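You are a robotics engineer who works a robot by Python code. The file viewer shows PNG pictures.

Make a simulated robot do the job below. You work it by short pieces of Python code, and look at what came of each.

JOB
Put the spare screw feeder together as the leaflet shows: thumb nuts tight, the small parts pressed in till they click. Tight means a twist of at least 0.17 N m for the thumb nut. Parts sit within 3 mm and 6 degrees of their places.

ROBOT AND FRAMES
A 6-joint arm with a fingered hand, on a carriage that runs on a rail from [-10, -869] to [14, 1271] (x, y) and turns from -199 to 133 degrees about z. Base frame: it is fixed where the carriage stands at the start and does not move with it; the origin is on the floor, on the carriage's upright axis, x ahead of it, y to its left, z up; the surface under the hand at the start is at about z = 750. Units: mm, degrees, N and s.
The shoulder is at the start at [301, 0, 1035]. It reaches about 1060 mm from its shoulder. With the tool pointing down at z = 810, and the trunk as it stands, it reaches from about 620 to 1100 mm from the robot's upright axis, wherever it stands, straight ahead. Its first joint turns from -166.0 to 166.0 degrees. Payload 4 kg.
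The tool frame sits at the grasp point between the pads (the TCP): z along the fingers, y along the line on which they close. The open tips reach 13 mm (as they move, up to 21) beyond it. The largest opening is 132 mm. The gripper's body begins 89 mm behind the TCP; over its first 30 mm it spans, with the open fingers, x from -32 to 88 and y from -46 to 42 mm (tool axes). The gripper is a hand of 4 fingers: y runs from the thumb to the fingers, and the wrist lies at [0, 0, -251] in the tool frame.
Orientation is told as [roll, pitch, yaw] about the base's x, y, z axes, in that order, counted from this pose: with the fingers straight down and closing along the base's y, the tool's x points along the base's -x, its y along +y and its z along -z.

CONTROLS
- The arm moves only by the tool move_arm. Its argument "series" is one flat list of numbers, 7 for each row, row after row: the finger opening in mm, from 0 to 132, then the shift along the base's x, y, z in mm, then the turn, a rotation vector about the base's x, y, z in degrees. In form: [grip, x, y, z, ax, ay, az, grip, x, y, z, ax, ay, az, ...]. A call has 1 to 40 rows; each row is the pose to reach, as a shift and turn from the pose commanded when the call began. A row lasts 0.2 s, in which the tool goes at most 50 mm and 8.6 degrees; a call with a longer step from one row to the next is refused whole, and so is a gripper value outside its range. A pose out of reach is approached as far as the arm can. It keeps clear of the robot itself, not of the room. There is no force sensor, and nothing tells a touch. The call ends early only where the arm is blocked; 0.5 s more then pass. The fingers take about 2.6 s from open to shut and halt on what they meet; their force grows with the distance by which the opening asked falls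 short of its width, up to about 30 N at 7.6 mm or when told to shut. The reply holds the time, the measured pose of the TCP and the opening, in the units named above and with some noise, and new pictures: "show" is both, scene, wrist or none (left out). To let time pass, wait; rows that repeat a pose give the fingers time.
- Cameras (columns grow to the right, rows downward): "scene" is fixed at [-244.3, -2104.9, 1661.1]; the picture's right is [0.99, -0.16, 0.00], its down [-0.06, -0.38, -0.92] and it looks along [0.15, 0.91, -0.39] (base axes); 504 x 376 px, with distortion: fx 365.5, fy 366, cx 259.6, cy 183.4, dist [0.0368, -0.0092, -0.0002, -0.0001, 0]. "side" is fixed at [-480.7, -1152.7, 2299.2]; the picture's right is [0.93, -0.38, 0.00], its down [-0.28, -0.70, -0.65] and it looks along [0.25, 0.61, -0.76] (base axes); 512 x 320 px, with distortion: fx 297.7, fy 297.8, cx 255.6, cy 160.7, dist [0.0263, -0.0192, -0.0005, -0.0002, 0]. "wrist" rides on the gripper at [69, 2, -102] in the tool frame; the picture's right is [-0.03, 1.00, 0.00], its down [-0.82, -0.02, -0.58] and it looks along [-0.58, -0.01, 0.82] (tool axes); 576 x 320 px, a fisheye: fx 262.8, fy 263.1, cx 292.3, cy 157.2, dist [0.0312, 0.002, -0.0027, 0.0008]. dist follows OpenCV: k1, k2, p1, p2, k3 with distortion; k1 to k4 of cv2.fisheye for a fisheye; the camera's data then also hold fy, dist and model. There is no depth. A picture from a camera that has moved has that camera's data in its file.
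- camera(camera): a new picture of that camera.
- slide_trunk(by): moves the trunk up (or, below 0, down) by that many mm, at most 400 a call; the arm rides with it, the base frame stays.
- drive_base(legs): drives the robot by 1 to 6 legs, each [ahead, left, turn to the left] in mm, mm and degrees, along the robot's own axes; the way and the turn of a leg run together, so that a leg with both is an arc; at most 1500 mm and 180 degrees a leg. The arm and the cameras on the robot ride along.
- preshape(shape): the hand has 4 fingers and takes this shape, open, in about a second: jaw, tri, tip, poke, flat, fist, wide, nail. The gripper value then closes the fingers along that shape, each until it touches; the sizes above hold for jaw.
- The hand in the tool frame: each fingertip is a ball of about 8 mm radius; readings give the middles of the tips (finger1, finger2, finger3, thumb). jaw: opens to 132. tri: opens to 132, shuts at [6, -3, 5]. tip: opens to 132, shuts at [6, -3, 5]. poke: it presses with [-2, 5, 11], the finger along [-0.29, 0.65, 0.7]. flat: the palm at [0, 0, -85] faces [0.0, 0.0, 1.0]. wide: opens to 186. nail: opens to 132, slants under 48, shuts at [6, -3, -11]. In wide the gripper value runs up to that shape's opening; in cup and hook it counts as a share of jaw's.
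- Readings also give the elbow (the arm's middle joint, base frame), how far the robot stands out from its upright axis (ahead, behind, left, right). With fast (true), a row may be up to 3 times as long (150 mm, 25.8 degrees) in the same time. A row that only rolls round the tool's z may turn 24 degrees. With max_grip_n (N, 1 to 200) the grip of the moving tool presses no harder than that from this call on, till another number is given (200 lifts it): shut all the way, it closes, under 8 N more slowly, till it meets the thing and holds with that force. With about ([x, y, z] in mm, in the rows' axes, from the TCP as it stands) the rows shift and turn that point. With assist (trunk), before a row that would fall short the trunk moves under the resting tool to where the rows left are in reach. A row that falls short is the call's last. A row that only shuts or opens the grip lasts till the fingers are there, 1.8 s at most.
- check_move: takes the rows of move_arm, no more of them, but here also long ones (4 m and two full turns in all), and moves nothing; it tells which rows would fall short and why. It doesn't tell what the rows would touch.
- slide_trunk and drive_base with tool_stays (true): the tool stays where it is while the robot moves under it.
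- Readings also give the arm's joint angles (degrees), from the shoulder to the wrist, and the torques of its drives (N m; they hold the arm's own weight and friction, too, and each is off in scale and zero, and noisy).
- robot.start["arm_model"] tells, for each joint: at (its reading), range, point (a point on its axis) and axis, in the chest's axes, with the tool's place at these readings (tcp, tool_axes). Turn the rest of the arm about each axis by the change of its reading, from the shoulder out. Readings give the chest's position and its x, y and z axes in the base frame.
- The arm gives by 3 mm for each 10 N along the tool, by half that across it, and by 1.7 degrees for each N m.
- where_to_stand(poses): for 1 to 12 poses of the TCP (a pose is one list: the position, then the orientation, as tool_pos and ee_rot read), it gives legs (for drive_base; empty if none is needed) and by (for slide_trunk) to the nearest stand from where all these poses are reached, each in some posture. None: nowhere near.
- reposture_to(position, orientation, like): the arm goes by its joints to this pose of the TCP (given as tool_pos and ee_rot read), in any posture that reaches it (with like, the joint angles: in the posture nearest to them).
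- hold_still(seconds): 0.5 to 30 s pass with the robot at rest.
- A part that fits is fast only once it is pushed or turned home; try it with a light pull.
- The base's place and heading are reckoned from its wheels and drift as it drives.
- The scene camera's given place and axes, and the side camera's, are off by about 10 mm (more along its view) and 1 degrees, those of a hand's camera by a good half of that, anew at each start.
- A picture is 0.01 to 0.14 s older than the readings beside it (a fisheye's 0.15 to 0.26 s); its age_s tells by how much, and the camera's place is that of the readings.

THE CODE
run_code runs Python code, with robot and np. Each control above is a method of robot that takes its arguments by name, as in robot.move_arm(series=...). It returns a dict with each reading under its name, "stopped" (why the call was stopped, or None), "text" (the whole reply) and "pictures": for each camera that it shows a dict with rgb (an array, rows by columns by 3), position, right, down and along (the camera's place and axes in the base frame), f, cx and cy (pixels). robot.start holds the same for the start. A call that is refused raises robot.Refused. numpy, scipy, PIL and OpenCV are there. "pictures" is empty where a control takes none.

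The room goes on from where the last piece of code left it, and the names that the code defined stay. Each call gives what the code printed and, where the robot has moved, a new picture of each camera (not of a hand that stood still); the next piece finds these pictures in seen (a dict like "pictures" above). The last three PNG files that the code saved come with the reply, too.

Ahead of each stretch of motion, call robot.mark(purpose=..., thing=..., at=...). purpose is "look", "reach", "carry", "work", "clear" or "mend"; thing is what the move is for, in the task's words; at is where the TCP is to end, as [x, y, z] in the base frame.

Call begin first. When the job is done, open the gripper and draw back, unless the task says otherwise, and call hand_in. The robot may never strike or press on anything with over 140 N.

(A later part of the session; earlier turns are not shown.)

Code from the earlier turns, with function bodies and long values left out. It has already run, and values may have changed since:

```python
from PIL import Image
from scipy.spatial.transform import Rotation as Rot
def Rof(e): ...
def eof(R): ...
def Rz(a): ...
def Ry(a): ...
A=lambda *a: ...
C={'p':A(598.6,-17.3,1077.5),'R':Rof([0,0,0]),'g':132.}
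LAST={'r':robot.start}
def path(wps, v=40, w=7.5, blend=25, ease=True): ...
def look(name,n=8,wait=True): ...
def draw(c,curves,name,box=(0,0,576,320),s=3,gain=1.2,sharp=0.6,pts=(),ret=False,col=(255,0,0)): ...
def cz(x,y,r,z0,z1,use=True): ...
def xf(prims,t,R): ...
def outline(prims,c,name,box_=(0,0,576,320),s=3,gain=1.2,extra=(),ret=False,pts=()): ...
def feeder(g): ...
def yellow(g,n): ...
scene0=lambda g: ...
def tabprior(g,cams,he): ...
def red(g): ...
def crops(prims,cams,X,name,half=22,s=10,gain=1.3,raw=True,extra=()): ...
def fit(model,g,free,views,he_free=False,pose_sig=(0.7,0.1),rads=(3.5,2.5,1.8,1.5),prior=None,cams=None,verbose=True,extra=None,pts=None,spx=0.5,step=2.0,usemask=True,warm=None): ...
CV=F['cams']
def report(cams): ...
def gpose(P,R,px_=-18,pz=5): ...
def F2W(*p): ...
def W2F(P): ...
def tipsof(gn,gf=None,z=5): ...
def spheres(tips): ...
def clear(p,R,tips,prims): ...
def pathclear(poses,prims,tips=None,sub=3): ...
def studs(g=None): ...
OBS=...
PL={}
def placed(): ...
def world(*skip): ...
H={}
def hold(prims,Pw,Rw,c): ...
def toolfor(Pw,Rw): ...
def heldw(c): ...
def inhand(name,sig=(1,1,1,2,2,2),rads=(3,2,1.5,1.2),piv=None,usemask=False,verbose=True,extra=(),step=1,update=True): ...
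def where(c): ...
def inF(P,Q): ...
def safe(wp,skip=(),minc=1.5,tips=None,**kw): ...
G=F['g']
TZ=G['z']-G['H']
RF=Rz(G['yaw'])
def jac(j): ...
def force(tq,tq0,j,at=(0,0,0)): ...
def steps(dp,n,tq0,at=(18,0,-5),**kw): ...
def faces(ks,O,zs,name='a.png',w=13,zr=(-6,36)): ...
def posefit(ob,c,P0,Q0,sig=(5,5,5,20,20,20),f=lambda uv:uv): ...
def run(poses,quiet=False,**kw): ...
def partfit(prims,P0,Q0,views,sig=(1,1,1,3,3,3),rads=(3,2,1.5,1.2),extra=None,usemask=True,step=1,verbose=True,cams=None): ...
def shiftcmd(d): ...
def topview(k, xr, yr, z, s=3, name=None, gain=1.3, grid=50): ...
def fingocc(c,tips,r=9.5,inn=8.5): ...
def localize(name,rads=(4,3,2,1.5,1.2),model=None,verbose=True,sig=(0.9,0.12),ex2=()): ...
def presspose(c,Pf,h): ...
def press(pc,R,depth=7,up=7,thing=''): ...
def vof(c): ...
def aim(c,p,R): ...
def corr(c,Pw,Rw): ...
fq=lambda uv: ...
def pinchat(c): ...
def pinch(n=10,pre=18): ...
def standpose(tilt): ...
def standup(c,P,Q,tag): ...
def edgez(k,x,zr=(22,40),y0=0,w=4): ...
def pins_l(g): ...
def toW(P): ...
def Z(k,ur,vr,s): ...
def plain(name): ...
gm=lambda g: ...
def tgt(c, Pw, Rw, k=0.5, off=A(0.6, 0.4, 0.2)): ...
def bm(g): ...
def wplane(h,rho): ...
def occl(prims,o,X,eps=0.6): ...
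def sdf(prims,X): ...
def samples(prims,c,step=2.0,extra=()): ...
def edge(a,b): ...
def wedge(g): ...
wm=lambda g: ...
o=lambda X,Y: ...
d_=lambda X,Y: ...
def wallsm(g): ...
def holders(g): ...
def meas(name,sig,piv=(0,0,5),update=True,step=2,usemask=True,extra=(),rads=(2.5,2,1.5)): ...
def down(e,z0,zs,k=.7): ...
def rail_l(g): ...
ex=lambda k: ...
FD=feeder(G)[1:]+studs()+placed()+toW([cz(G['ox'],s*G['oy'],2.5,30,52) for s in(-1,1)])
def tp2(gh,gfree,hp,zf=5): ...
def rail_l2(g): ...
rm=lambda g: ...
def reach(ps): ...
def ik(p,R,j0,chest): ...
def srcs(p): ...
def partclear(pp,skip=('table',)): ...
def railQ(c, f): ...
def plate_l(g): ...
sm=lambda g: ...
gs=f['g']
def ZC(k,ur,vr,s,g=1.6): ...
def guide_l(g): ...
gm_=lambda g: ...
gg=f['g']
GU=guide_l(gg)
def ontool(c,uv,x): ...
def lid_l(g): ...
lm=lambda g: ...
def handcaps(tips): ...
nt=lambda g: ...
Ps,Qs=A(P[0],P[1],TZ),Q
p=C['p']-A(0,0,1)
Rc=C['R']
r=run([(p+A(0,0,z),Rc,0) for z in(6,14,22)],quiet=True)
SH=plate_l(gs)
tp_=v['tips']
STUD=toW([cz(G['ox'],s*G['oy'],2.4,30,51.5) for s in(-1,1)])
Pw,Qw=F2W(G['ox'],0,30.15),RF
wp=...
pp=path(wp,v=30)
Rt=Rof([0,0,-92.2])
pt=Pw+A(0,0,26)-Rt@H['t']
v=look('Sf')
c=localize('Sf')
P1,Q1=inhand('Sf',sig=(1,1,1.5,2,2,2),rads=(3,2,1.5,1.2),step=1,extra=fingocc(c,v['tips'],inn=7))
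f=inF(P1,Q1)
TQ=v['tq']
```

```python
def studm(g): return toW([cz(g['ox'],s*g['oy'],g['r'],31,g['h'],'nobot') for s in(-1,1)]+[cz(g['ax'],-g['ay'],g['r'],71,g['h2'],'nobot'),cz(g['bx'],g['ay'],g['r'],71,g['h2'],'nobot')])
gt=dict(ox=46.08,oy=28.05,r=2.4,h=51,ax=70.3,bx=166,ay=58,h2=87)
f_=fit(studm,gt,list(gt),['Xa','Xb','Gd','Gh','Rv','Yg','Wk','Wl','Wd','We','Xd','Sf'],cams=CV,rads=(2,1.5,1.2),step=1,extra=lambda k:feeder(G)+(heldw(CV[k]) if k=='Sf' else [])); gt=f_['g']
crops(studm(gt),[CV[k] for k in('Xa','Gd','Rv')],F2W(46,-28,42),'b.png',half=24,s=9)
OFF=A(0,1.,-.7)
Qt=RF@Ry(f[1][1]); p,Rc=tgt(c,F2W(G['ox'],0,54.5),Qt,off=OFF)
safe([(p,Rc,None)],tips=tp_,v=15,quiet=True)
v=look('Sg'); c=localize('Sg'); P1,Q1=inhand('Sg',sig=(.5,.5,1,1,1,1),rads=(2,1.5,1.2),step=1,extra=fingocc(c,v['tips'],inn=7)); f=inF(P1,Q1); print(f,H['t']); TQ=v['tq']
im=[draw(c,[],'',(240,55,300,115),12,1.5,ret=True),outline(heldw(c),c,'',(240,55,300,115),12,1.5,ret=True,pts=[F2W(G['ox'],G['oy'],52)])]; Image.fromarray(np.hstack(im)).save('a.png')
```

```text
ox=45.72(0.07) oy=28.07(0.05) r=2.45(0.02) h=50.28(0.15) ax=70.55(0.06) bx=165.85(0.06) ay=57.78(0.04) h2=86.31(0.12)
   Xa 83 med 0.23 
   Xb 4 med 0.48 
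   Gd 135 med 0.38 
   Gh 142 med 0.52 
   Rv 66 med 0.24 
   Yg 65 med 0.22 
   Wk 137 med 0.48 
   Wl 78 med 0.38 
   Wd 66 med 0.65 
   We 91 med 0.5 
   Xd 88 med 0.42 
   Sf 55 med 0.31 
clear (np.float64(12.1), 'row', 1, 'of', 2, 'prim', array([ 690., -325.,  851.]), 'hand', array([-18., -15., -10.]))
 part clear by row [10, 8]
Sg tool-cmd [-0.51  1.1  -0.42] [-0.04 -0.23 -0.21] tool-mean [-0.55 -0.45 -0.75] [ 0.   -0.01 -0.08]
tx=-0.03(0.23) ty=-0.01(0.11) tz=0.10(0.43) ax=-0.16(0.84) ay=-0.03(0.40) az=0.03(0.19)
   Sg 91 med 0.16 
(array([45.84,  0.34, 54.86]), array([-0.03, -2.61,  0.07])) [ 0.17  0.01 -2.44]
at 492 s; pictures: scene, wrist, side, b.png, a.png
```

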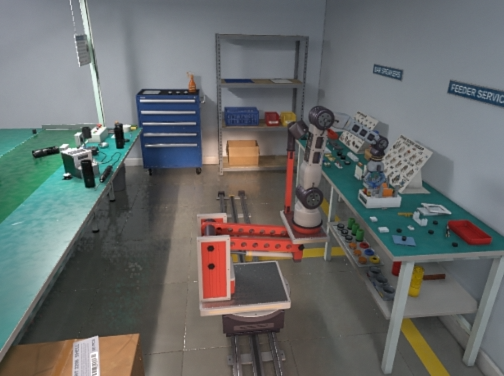

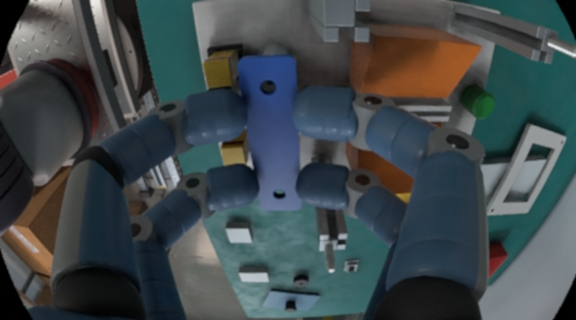

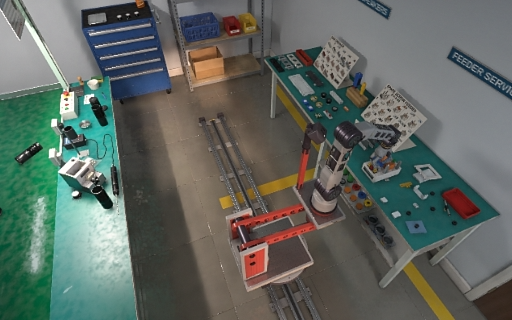

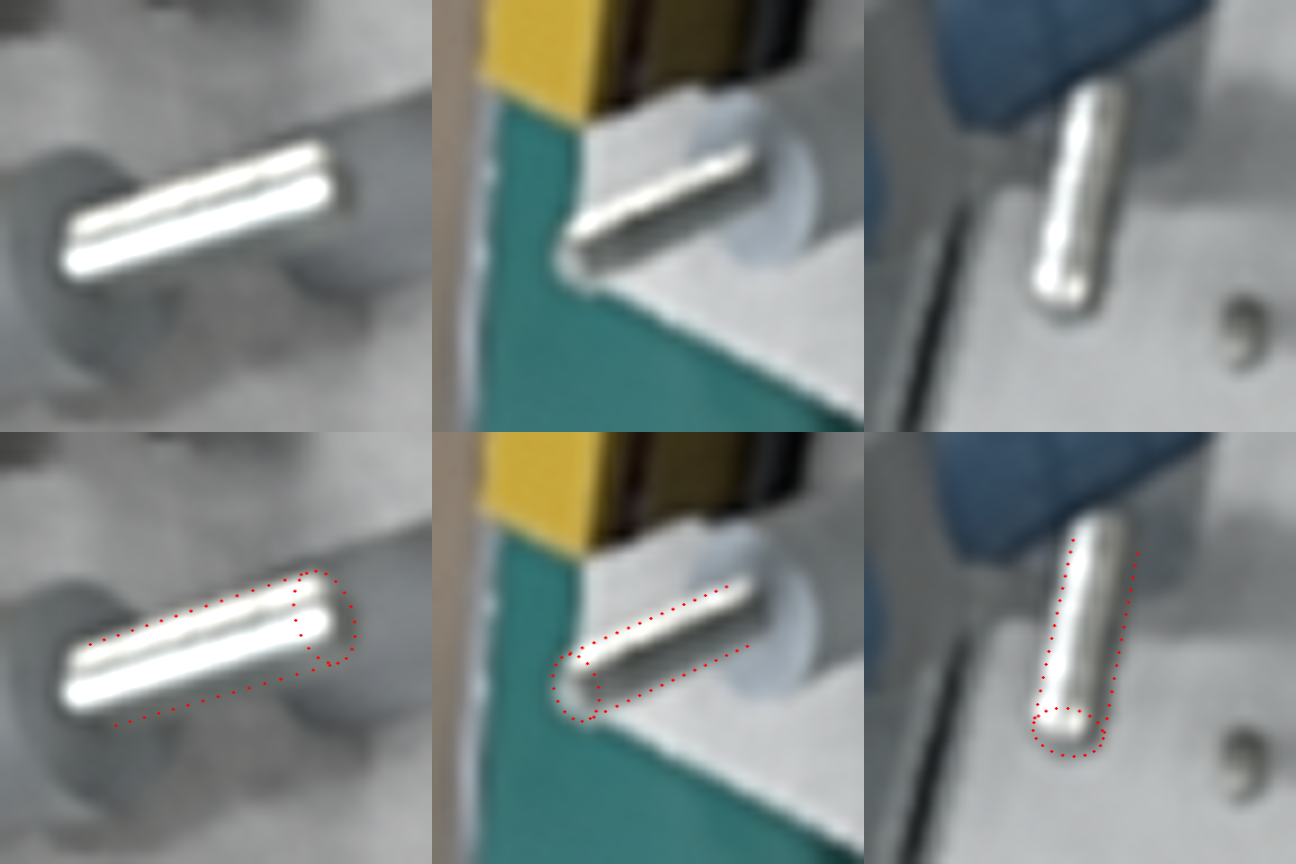

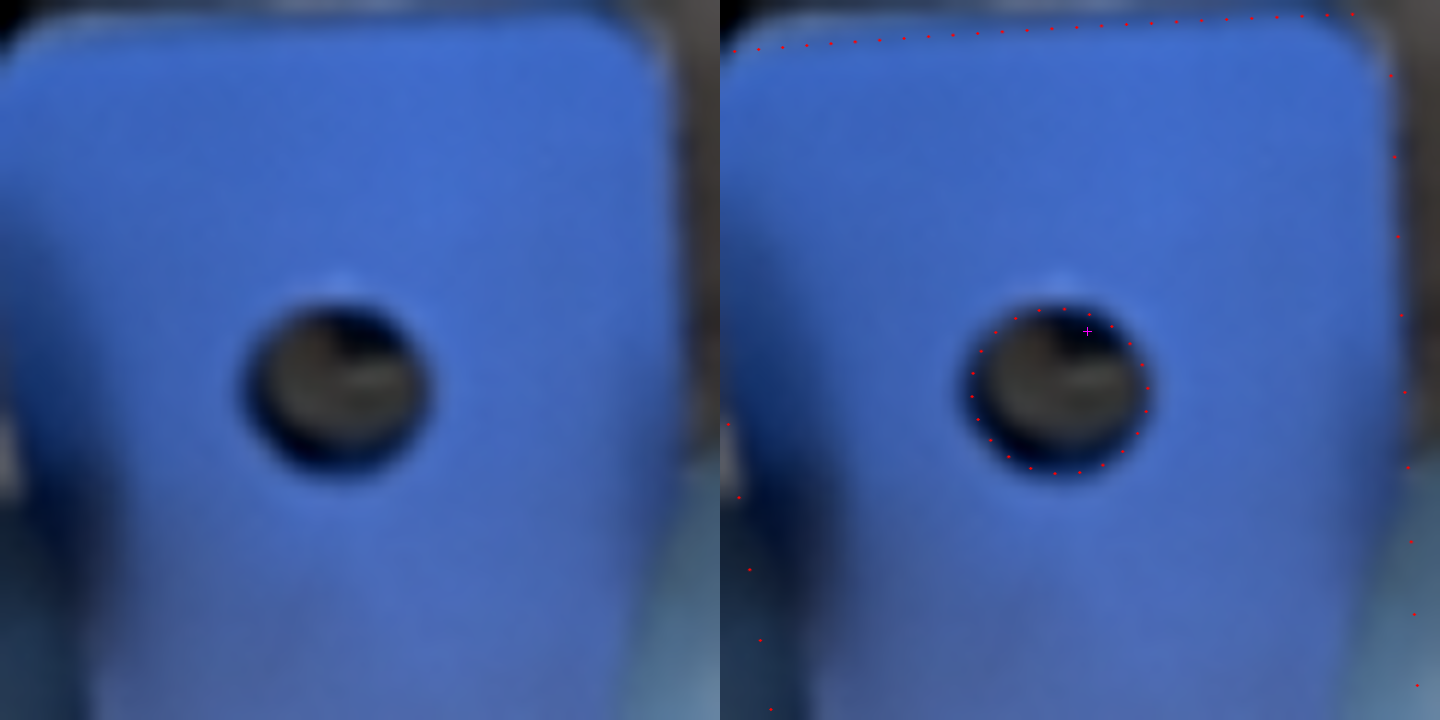

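```python
SX=45.9; STUD=toW([cz(SX,s*28.07,2.45,30,51.5) for s in(-1,1)])
down(A(SX,-.3)-f[0][:2],f[0][2],(53,50.5,48,45.5),k=.9)
v=look('Sh'); c=localize('Sh'); P1,Q1=inhand('Sh',sig=(1,1,1,2,2,2),rads=(2,1.5,1.2),step=1,extra=fingocc(c,v['tips'],inn=7),update=False); f=inF(P1,Q1); print(f,force(v['tq'],TQ,v['j']),v['tips'])
outline(heldw(c)+STUD,c,'a.png',(170,30,400,230),6,1.5)
```

```text
Sh tool-cmd [-0.23  1.61 -1.26] [-0.11 -0.24 -0.21] tool-mean [-0.48 -0.38 -0.19] [-0.07 -0.   -0.1 ]
tx=-0.07(0.29) ty=0.18(0.15) tz=0.07(0.53) ax=0.32(1.48) ay=-0.05(0.53) az=-0.29(0.21)
   Sh 86 med 0.25 
(array([46.34,  0.21, 44.58]), array([-0.14, -2.3 ,  0.36])) [-0.06 -0.09 -0.09] [[18.6, 15.4, -11.5], [-18.2, 16.4, -10.9], [-18.4, -15.4, -10.3], [18.7, -16.2, -11.0]]
at 494 s; pictures: scene, wrist, side, a.png
```

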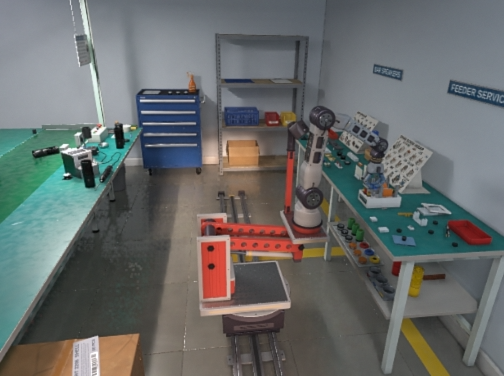

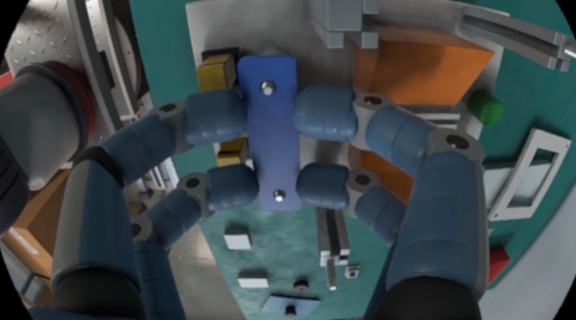

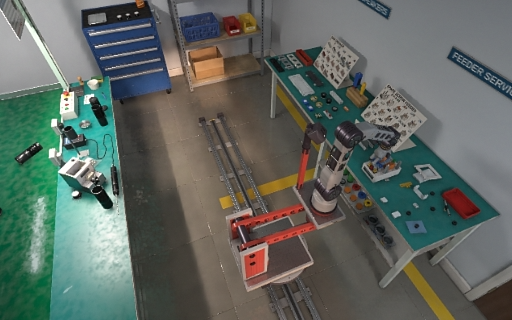

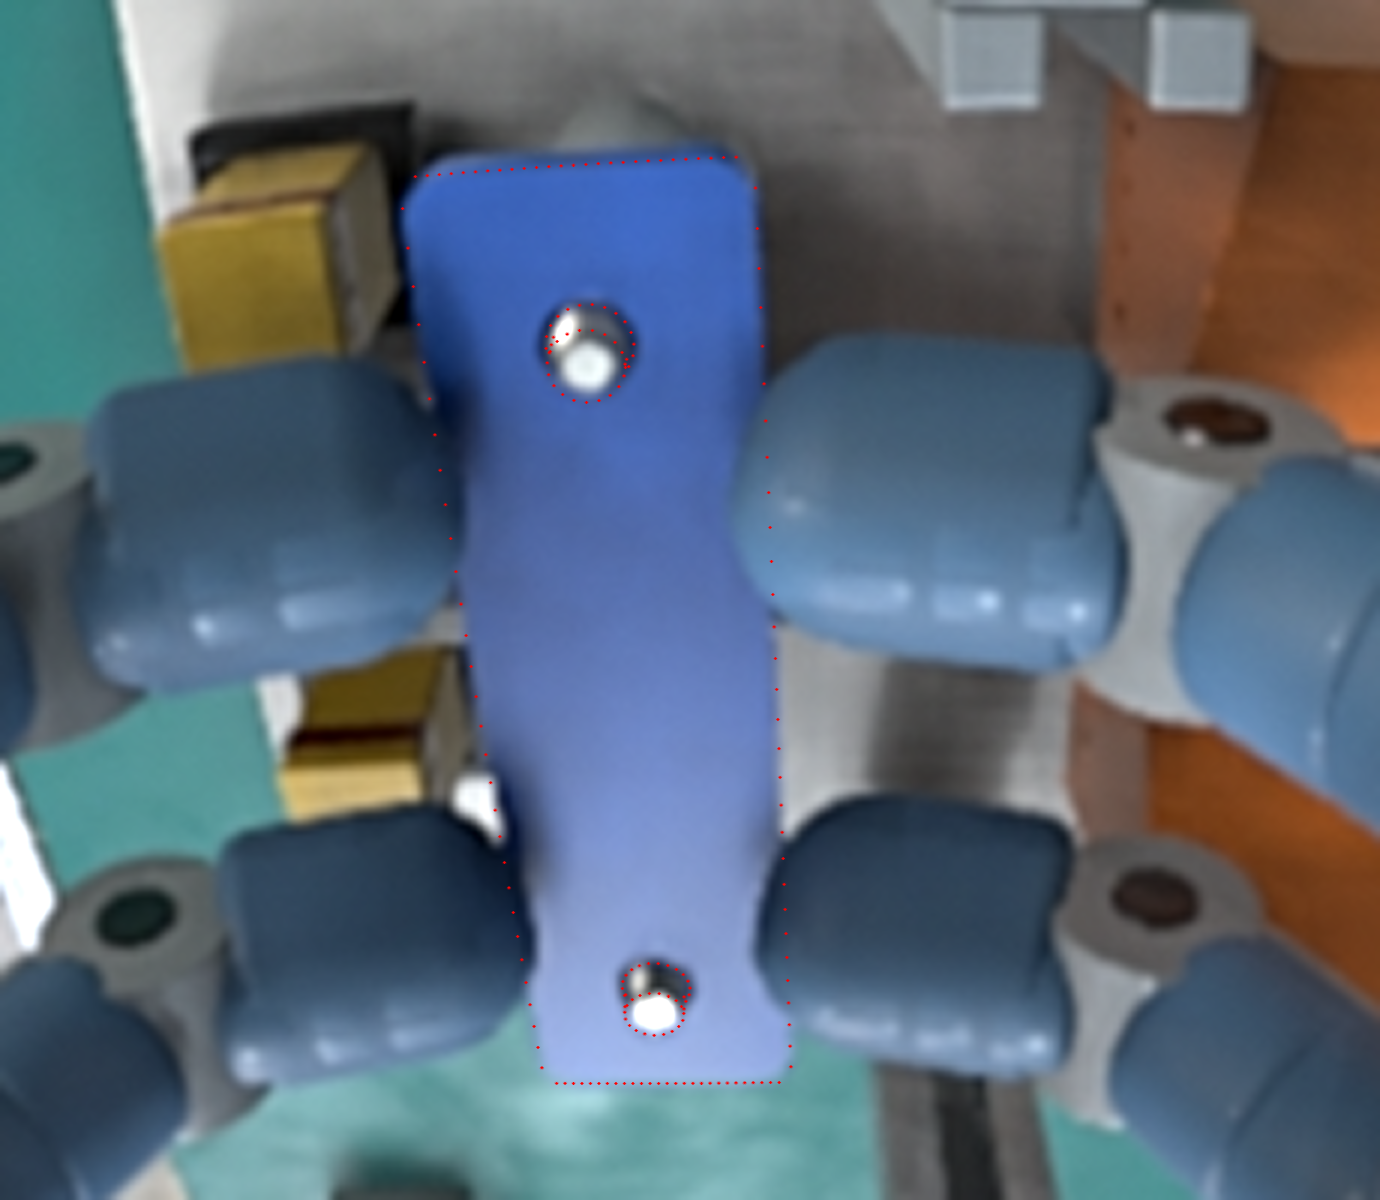

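```python
down(A(SX,0)-f[0][:2],f[0][2],(41,37,33.6),k=.5)
robot.mark(purpose='clear',thing='shim',at=list(C['p']+A(0,0,40)))
p0=C['p'].copy(); Rc=C['R']; run([(p0,Rc,29)],quiet=True); H.clear()
run([(p0+A(0,0,z),Rc,29) for z in(4,13,25,34)],quiet=True)
v=look('Si'); c=localize('Si'); P,Q=partfit(SH,F2W(SX,0,30.15),RF,['Si'],(.4,.4,2,2,2,1),rads=(2.5,2,1.5,1.2),step=1,extra=fingocc(c,v['tips'],inn=7)+STUD); print(inF(P,Q))
PL['shim']=xf([SH[0][:4]+(True,)],F2W(SX,0,30.15),RF); PL['studs']=[s[:4]+(False,) for s in STUD]
outline(feeder(G)+xf(SH,P,Q)+STUD,c,'a.png',(130,0,430,240),5,1.3)
```

```text
Si tool-cmd [-0.4   0.92  0.44] [-0.07 -0.24 -0.21] tool-mean [-0.61  0.43  0.42] [-0.02 -0.03 -0.08]
tx=0.14(0.13) ty=0.42(0.23) tz=-0.22(0.65) ax=-0.86(0.73) ay=0.16(1.62) az=0.48(0.19)
   Si 115 med 0.2 
(array([46.03,  0.42, 29.93]), array([-0.86,  0.15,  0.48]))
at 498 s; pictures: scene, wrist, side, a.png
```

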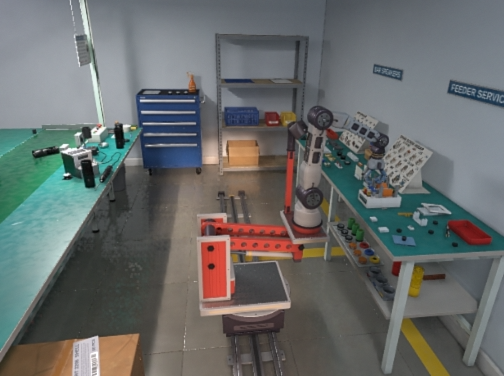

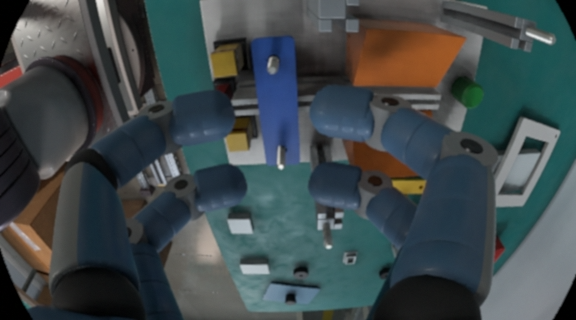

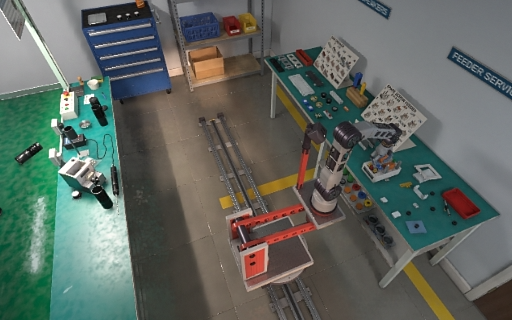

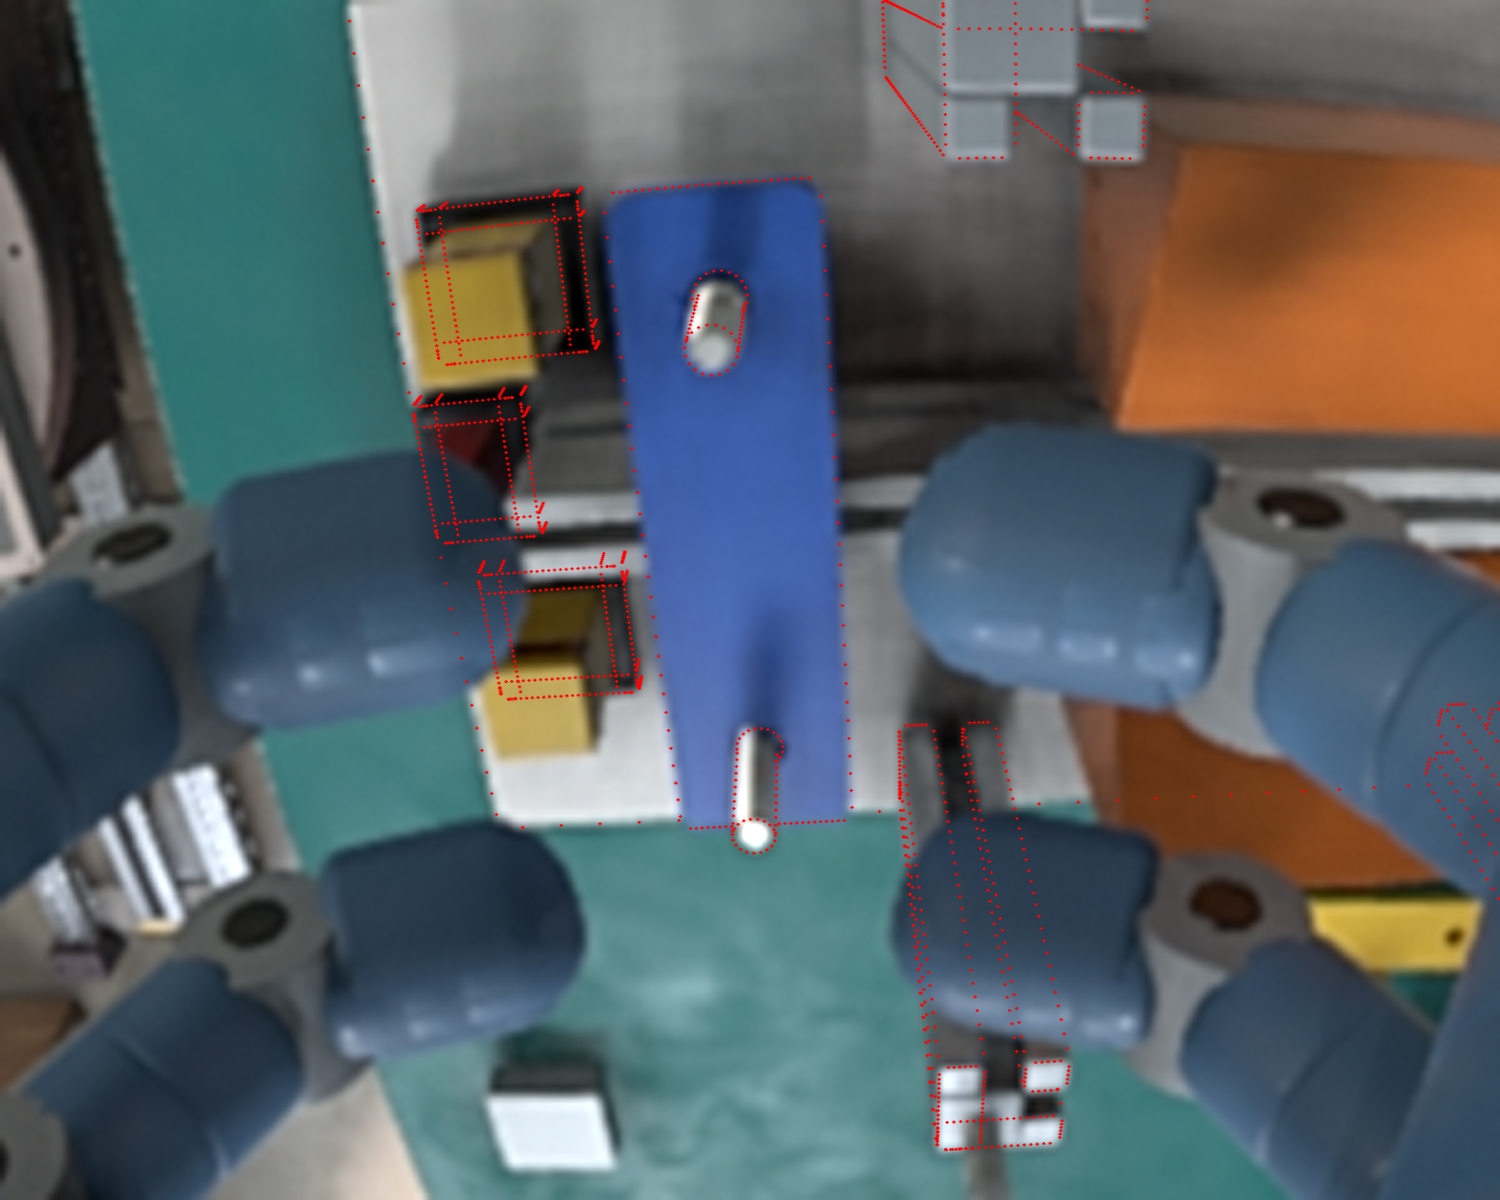

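```python
Pg,Qg=A(gg['x'],gg['y'],TZ),Rz(gg['yaw']); ZG=30.15+3.9
FD=feeder(G)[1:]+studs()+placed()
for pit in(6,10,14,18):
  for lx in(-19,-21):
    Rl=Rof([0,pit,-180]); pl=gpose(A(lx,0,8.8),Rl)
    a=clear(Pg+Qg@pl,Qg@Rl,tipsof(32),world('guide','table')); g_=clear(Pg+Qg@pl,Qg@Rl,tp2(20,-4,-18,2),xf(GU[:1],Pg,Qg))[0]
    b=[round(float(clear(F2W(SX,0,ZG+dz)+RF@pl,RF@Rl,t_,FD)[0]),1) for dz in(0,8,18) for t_ in(tp2(20,-4,-18,2),tipsof(27))]
    print(pit,lx,round(a[0],1),round(g_,1),b)
```

```text
6 -19 7.2 1.7 [3.9, -0.1, 9.4, 1.3, 13.0, 3.4]
6 -21 5.3 3.4 [4.0, 1.2, 8.7, 2.3, 14.6, 4.2]
10 -19 4.7 1.7 [3.9, 1.5, 9.6, 2.4, 13.1, 4.8]
10 -21 2.8 3.4 [4.3, 2.8, 10.0, 3.4, 14.7, 5.6]
14 -19 2.2 1.7 [3.9, 2.9, 9.9, 3.5, 13.2, 6.5]
14 -21 0.2 3.4 [4.9, 3.0, 11.3, 4.6, 14.8, 7.4]
18 -19 -0.4 1.7 [3.9, 3.9, 10.1, 4.3, 13.2, 8.5]
18 -21 -2.3 3.4 [5.3, 3.2, 11.6, 5.5, 14.8, 9.4]
at 498 s; pictures: none, as the robot has not moved
```

```python
RlG=Rof([0,10,-180]); plG=gpose(A(-19.3,0,8.8),RlG); pg,Rg=Pg+Qg@plG,Qg@RlG; print(pg,eof(Rg))
robot.mark(purpose='reach',thing='guide plate',at=list(pg))
safe([(C['p']+A(0,0,42),None,None),(A(740,-400,935),Rof([0,4,-94]),None)],quiet=True,tips=nt(29))
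r=robot.preshape(shape='tip'); LAST['r']=r; C['g']=132
safe([(pg+A(-10,5,95),Rg,60),(pg+A(0,0,55),Rg,36),(pg+A(0,0,26),Rg,34)],quiet=True)
v=look('Ua'); c=localize('Ua'); print(v['tips'])
P,Q=partfit(GU,Pg,Qg,['Ua'],(3,3,.01,.01,.01,3),rads=(5,3,2,1.5),step=1,usemask=False,extra=fingocc(c,v['tips'])); print(P,eof(Q@np.diag([-1,1,-1.])),(pinchat(c)-P)@Q)
outline(xf(GU,P,Q)+OBS['blocks'],c,'a.png',(0,0,576,320),3,1.3)
```

```text
[ 825.33 -453.57  766.95] [ -0.    10.   -96.06]
clear (np.float64(21.4), 'row', 0, 'of', 6, 'prim', array([ 712., -352.,  845.]), 'hand', array([-18.,  26., -11.]))
clear (np.float64(9.4), 'row', 11, 'of', 12, 'prim', array([ 853., -538.,  771.]), 'hand', array([-18.,  40.,  -6.]))
Ua tool-cmd [ 0.93  0.84 -1.24] [-0.06  0.09 -0.38] tool-mean [ 0.08 -0.57 -0.29] [-0.02 -0.01  0.01]
[[18.5, 24.3, 4.1], [-17.4, 24.9, 5.7], [-17.1, -24.7, 5.0], [17.9, -25.4, 6.0]]
tx=0.18(0.10) ty=0.32(0.07) tz=-0.00(0.01) ax=-0.00(0.01) ay=0.00(0.01) az=0.05(0.26)
   Ua 227 med 0.25 
[ 825.77 -450.81  750.1 ] [ 0.  0. 84.] [-18.71  -0.55  33.58]
at 504 s; pictures: scene, wrist, side, a.png
```

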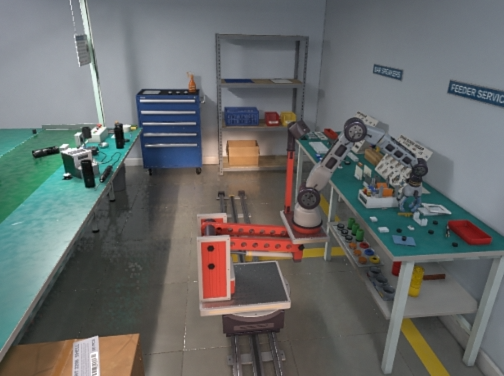

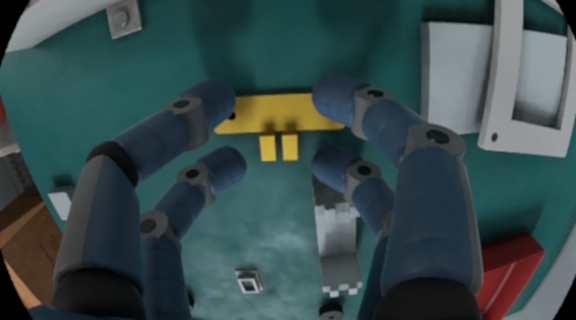

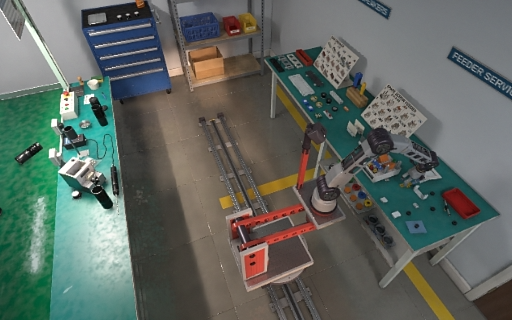

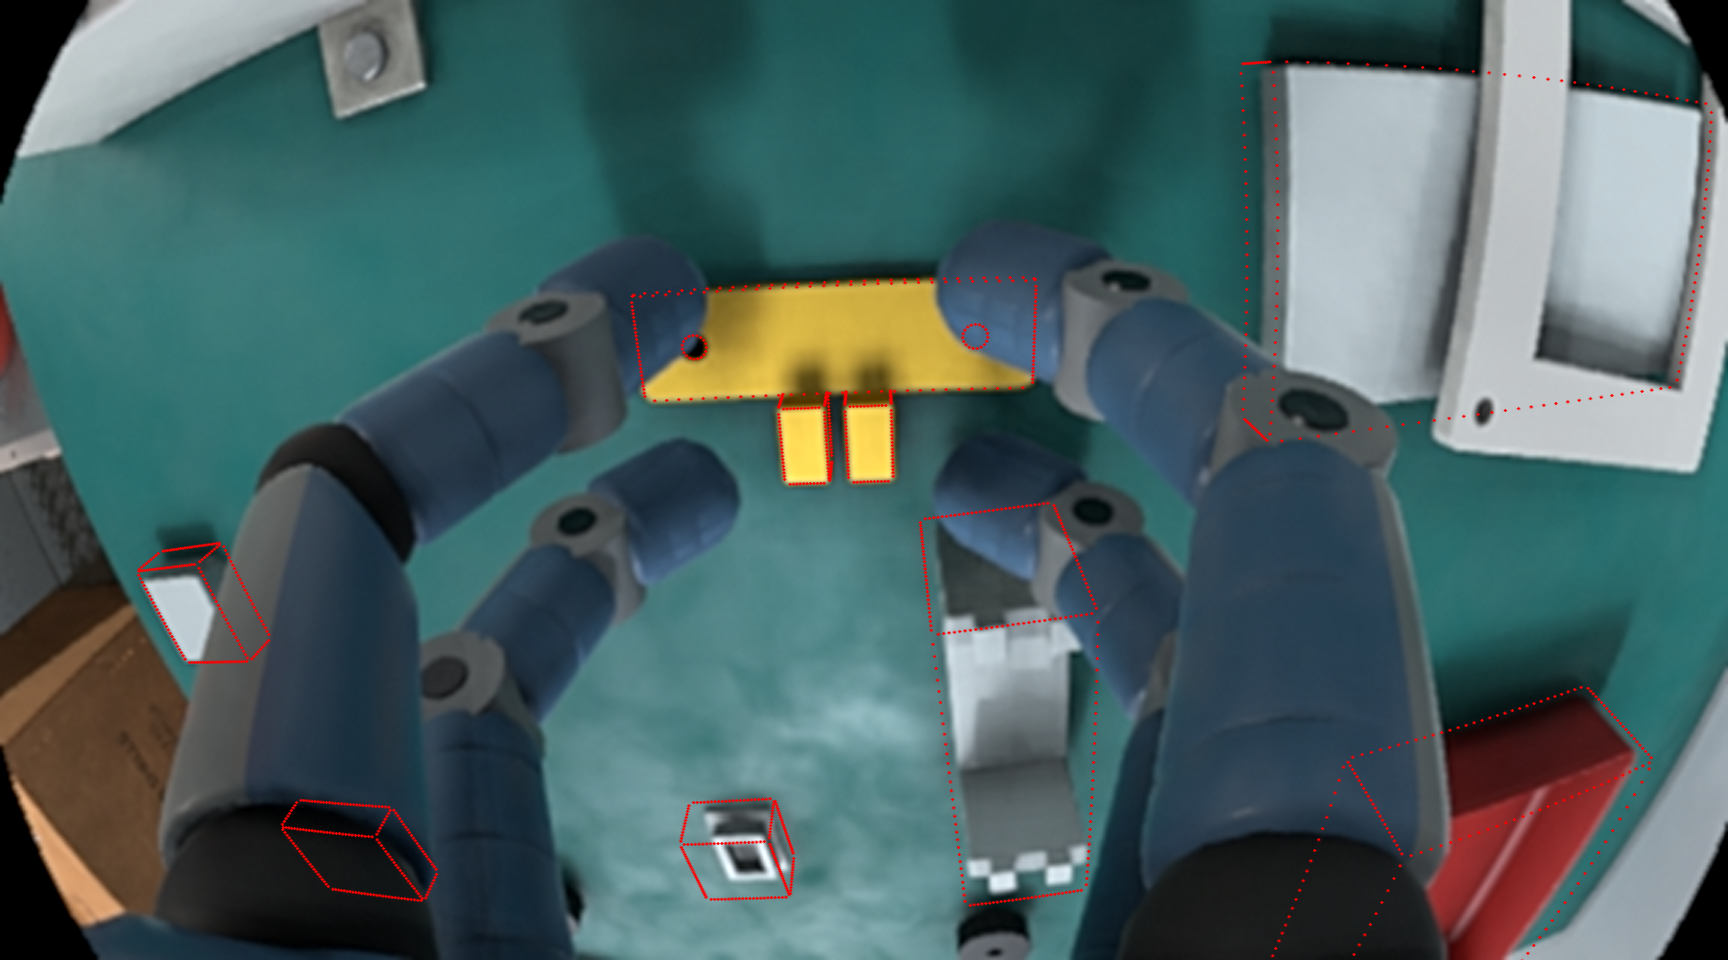

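```python
Pg,Qg=P,Q; TQ=v['tq']; p,Rc=aim(c,P+Q@gpose(A(-19.3,0,8.5),RlG),Q@RlG); p=p+A(0,0,-.2)
run([(p+A(0,0,14),Rc,32),(p+A(0,0,5),Rc,31),(p,Rc,31)],quiet=True)
v=look('Ub'); c=localize('Ub'); P,Q=partfit(GU,Pg,Qg,['Ub'],(1,1,1,.01,.01,2),rads=(2,1.5),step=1,usemask=False,extra=fingocc(c,v['tips'])); e=(pinchat(c)-P)@Q; print(P,e,force(v['tq'],TQ,v['j']),v['tips'])
```

```text
Ub tool-cmd [0.59 0.82 0.16] [-0.33 -0.19 -0.33] tool-mean [-0.01 -0.68 -0.24] [-0.01 -0.01  0.02]
tx=0.01(0.09) ty=-0.17(0.18) tz=0.39(0.37) ax=-0.00(0.01) ay=0.00(0.01) az=0.21(0.25)
   Ub 227 med 0.22 
[ 825.78 -450.98  750.49] [-19.22   0.38   9.38] [-0.53  0.28  3.69] [[18.4, 22.9, 6.3], [-17.0, 22.6, 4.9], [-18.3, -22.7, 5.0], [17.7, -23.3, 4.2]]
at 506 s; pictures: scene, wrist, side
```

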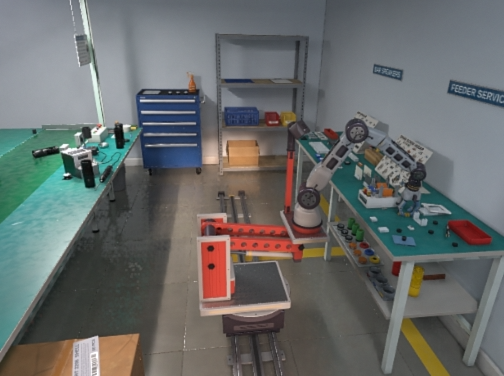

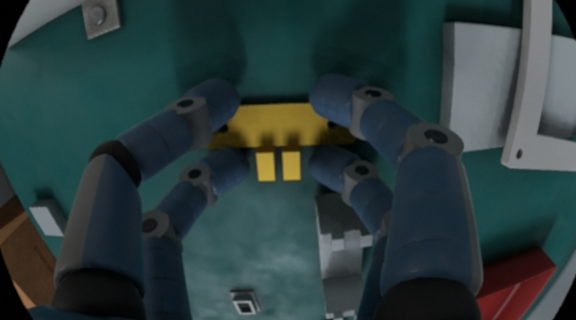

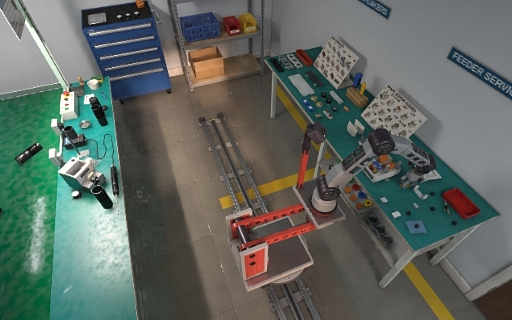

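```python
import time
print(C, P, eof(Q), GU, list(OBS), list(PL))
```

```text
{'p': array([ 824.59, -454.09,  767.68]), 'R': array([[ 0.1 ,  1.  ,  0.02],
       [ 0.98, -0.1 ,  0.17],
       [ 0.17,  0.  , -0.98]]), 'g': 31} [ 825.78 -450.98  750.49] [180.    -0.   -95.79] [('b', array([0.  , 0.  , 1.55]), array([11.1 , 40.  ,  1.55]), array([[1., 0., 0.],
       [0., 1., 0.],
       [0., 0., 1.]]), True), ('c', array([  0.  , -28.07,   3.19]), array([2.5 , 2.5 , 0.11]), array([[1., 0., 0.],
       [0., 1., 0.],
       [0., 0., 1.]]), 'top'), ('c', array([ 0.  , 28.07,  3.19]), array([2.5 , 2.5 , 0.11]), array([[1., 0., 0.],
       [0., 1., 0.],
       [0., 0., 1.]]), 'top'), ('b', array([-19.25,  -6.47,   5.52]), array([8.15, 4.51, 5.52]), array([[1., 0., 0.],
       [0., 1., 0.],
       [0., 0., 1.]]), True), ('b', array([-19.25,   6.47,   5.52]), array([8.15, 4.51, 5.52]), array([[1., 0., 0.],
       [0., 1., 0.],
       [0., 0., 1.]]), True)] ['leaf', 'table', 'blocks', 'frame', 'n0', 'n1', 'n2', 'n3', 'guide', 'lid', 'brush', 'dA', 'dB', 'cC', 'cD', 'holders'] ['y2', 'y1', 'red', 'green', 'wA', 'wB', 'rail', 'shim', 'studs']
at 506 s; pictures: none, as the robot has not moved
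```

```python
outline(xf(GU,P,Q),c,'a.png',s=3)
print(A(LAST['r']['joint torques']), LAST['r']['fingertips'])
print(np.array(SX),ZG)
```

```text
[  0.2  -17.23   0.18  -4.19   0.05  -0.01  -0.01] [[18.4, 22.9, 6.3], [-17.0, 22.6, 4.9], [-18.3, -22.7, 5.0], [17.7, -23.3, 4.2]]
45.9 34.05
at 506 s; pictures: a.png
```

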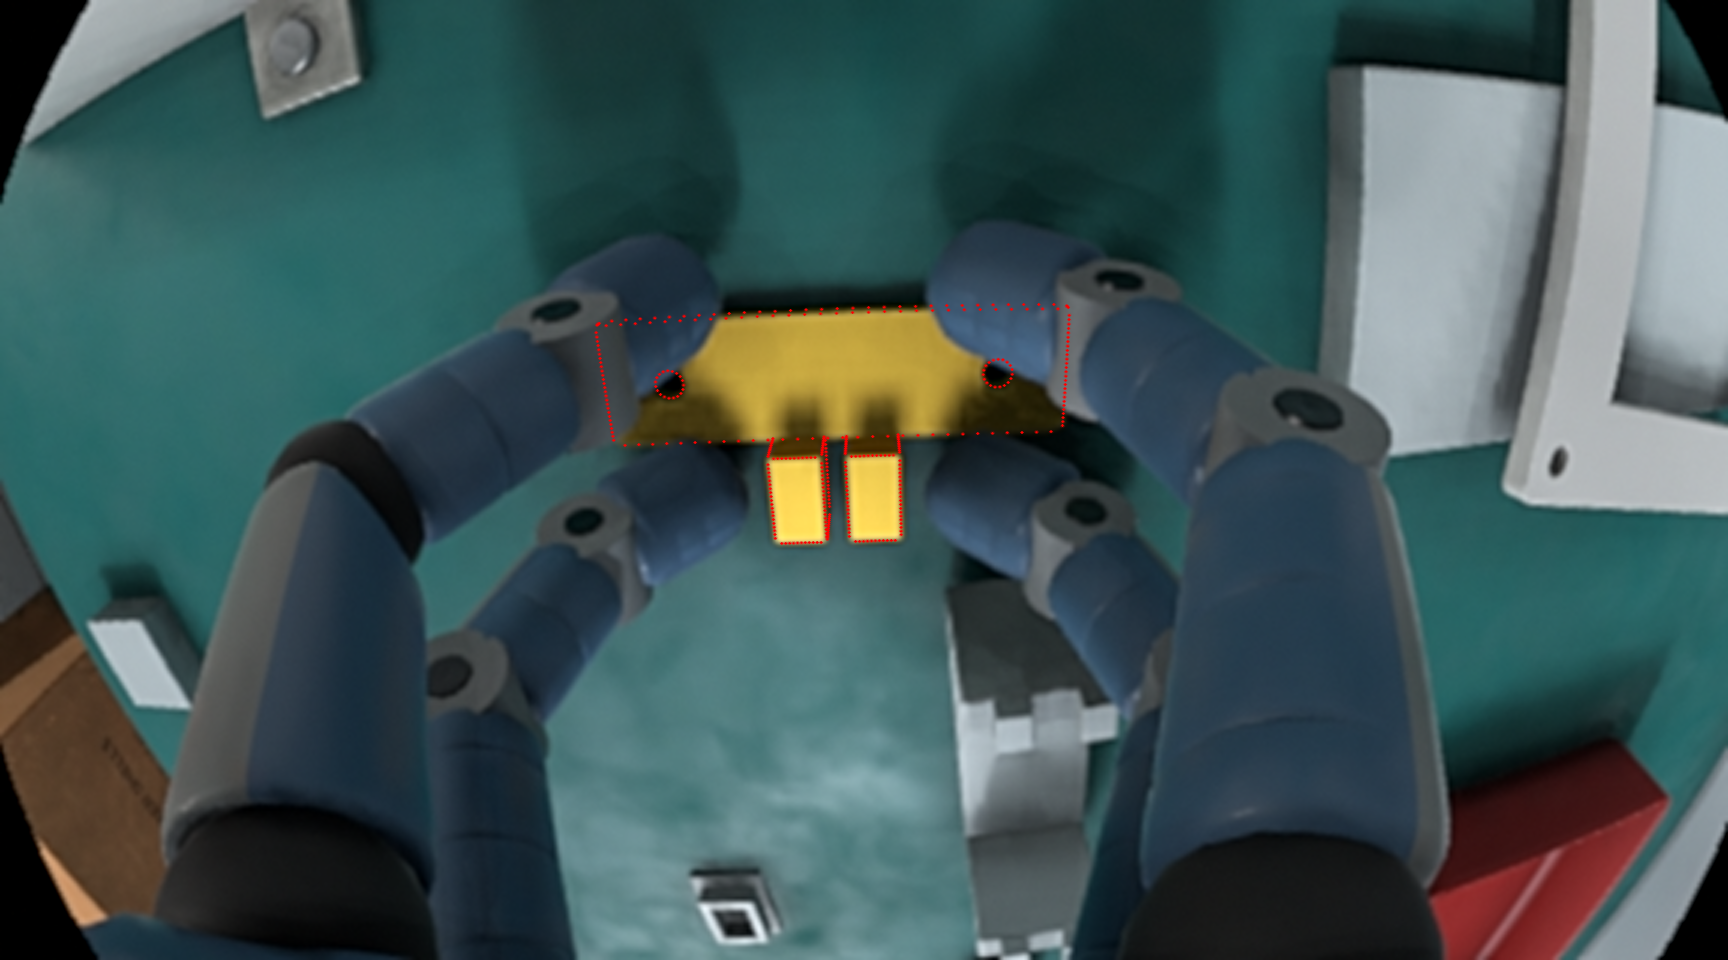

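```python
OBS.pop('guide',None)
robot.mark(purpose='reach',thing='yellow guide plate',at=list(C['p']))
r=run([(C['p'],C['R'],24),(C['p'],C['R'],12)],max_grip_n=20)
v,c=plain('Uc'); print(v['tips'],v['gw'])
hold(GU,P,Q,c)
P1,Q1=inhand('Uc',sig=(1.5,1.5,1,2,2,3),piv=(-18,0,5),extra=fingocc(c,v['tips']),usemask=True)
print(P1,eof(Q1), (pinchat(c)-P1)@Q1)
outline(heldw(c),c,'a.png',s=3)
```

```text
t 507.4 pos [825.6, -453.2, 767.0] rot [0.3, 9.8, -95.8] grip 15.5 stop None | cmd [ 824.6 -454.1  767.7] [  0.1  10.1 -95.6]
[[17.1, 3.0, -0.4], [-17.3, 15.6, 3.5], [-18.1, -15.9, 3.8], [17.5, -7.5, 2.1]] 16.3
tx=0.27(0.60) ty=-0.71(0.10) tz=-0.09(0.77) ax=2.54(1.00) ay=-0.27(1.31) az=1.95(0.68)
   Uc 99 med 0.24 
[ 825.16 -450.73  750.49] [177.17  -0.29 -97.27] [-19.09   0.12   8.26]
at 508 s; pictures: scene, wrist, side, a.png
```

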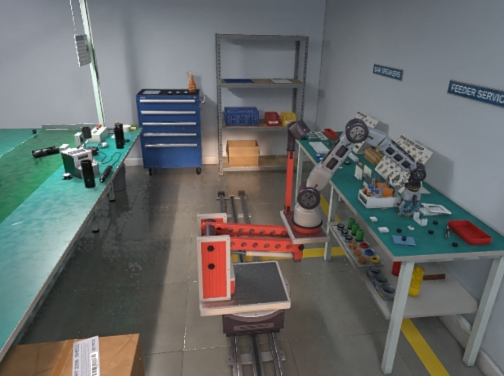

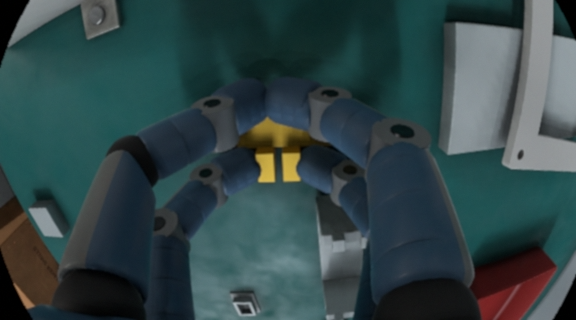

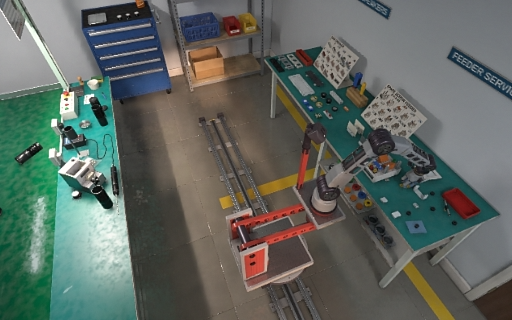

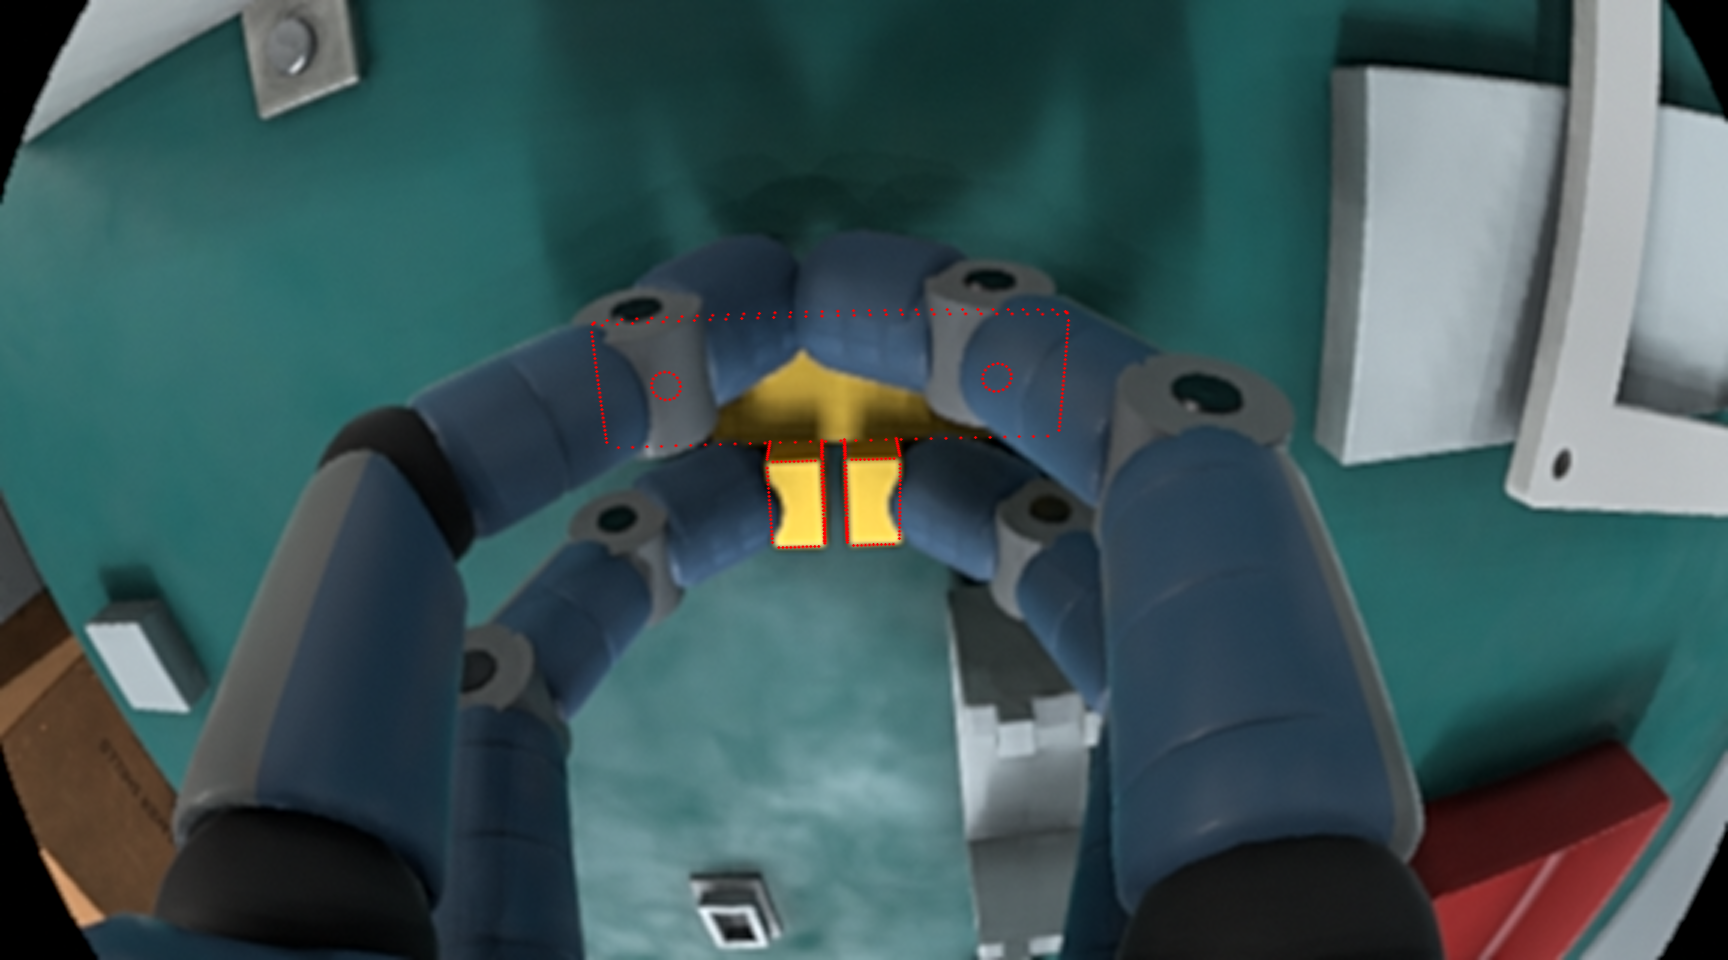

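```python
hold(GU,P,Q,c)
P2,Q2=partfit(GU,P,Q,['Uc'],sig=(1.5,1.5,.1,.2,.2,3),extra=fingocc(c,v['tips']))
print(P2,eof(Q2))
b=(230,110,340,195)
im=np.hstack([draw(c,[],'',b,8,1.5,ret=True),outline(xf(GU,P2,Q2),c,'',b,8,1.5,ret=True)])
im2=np.hstack([draw(CV['Ub'],[],'',b,8,1.5,ret=True),outline(xf(GU,P1,Q1),c,'',b,8,1.5,ret=True)])
Image.fromarray(np.vstack([im,im2])).save('a.png')
```

```text
tx=-0.20(0.24) ty=0.18(0.15) tz=0.00(0.10) ax=-0.01(0.20) ay=0.02(0.20) az=-1.17(0.73)
   Uc 88 med 0.31 
[ 825.58 -450.8   750.49] [179.98  -0.01 -96.96]
at 508 s; pictures: a.png
```

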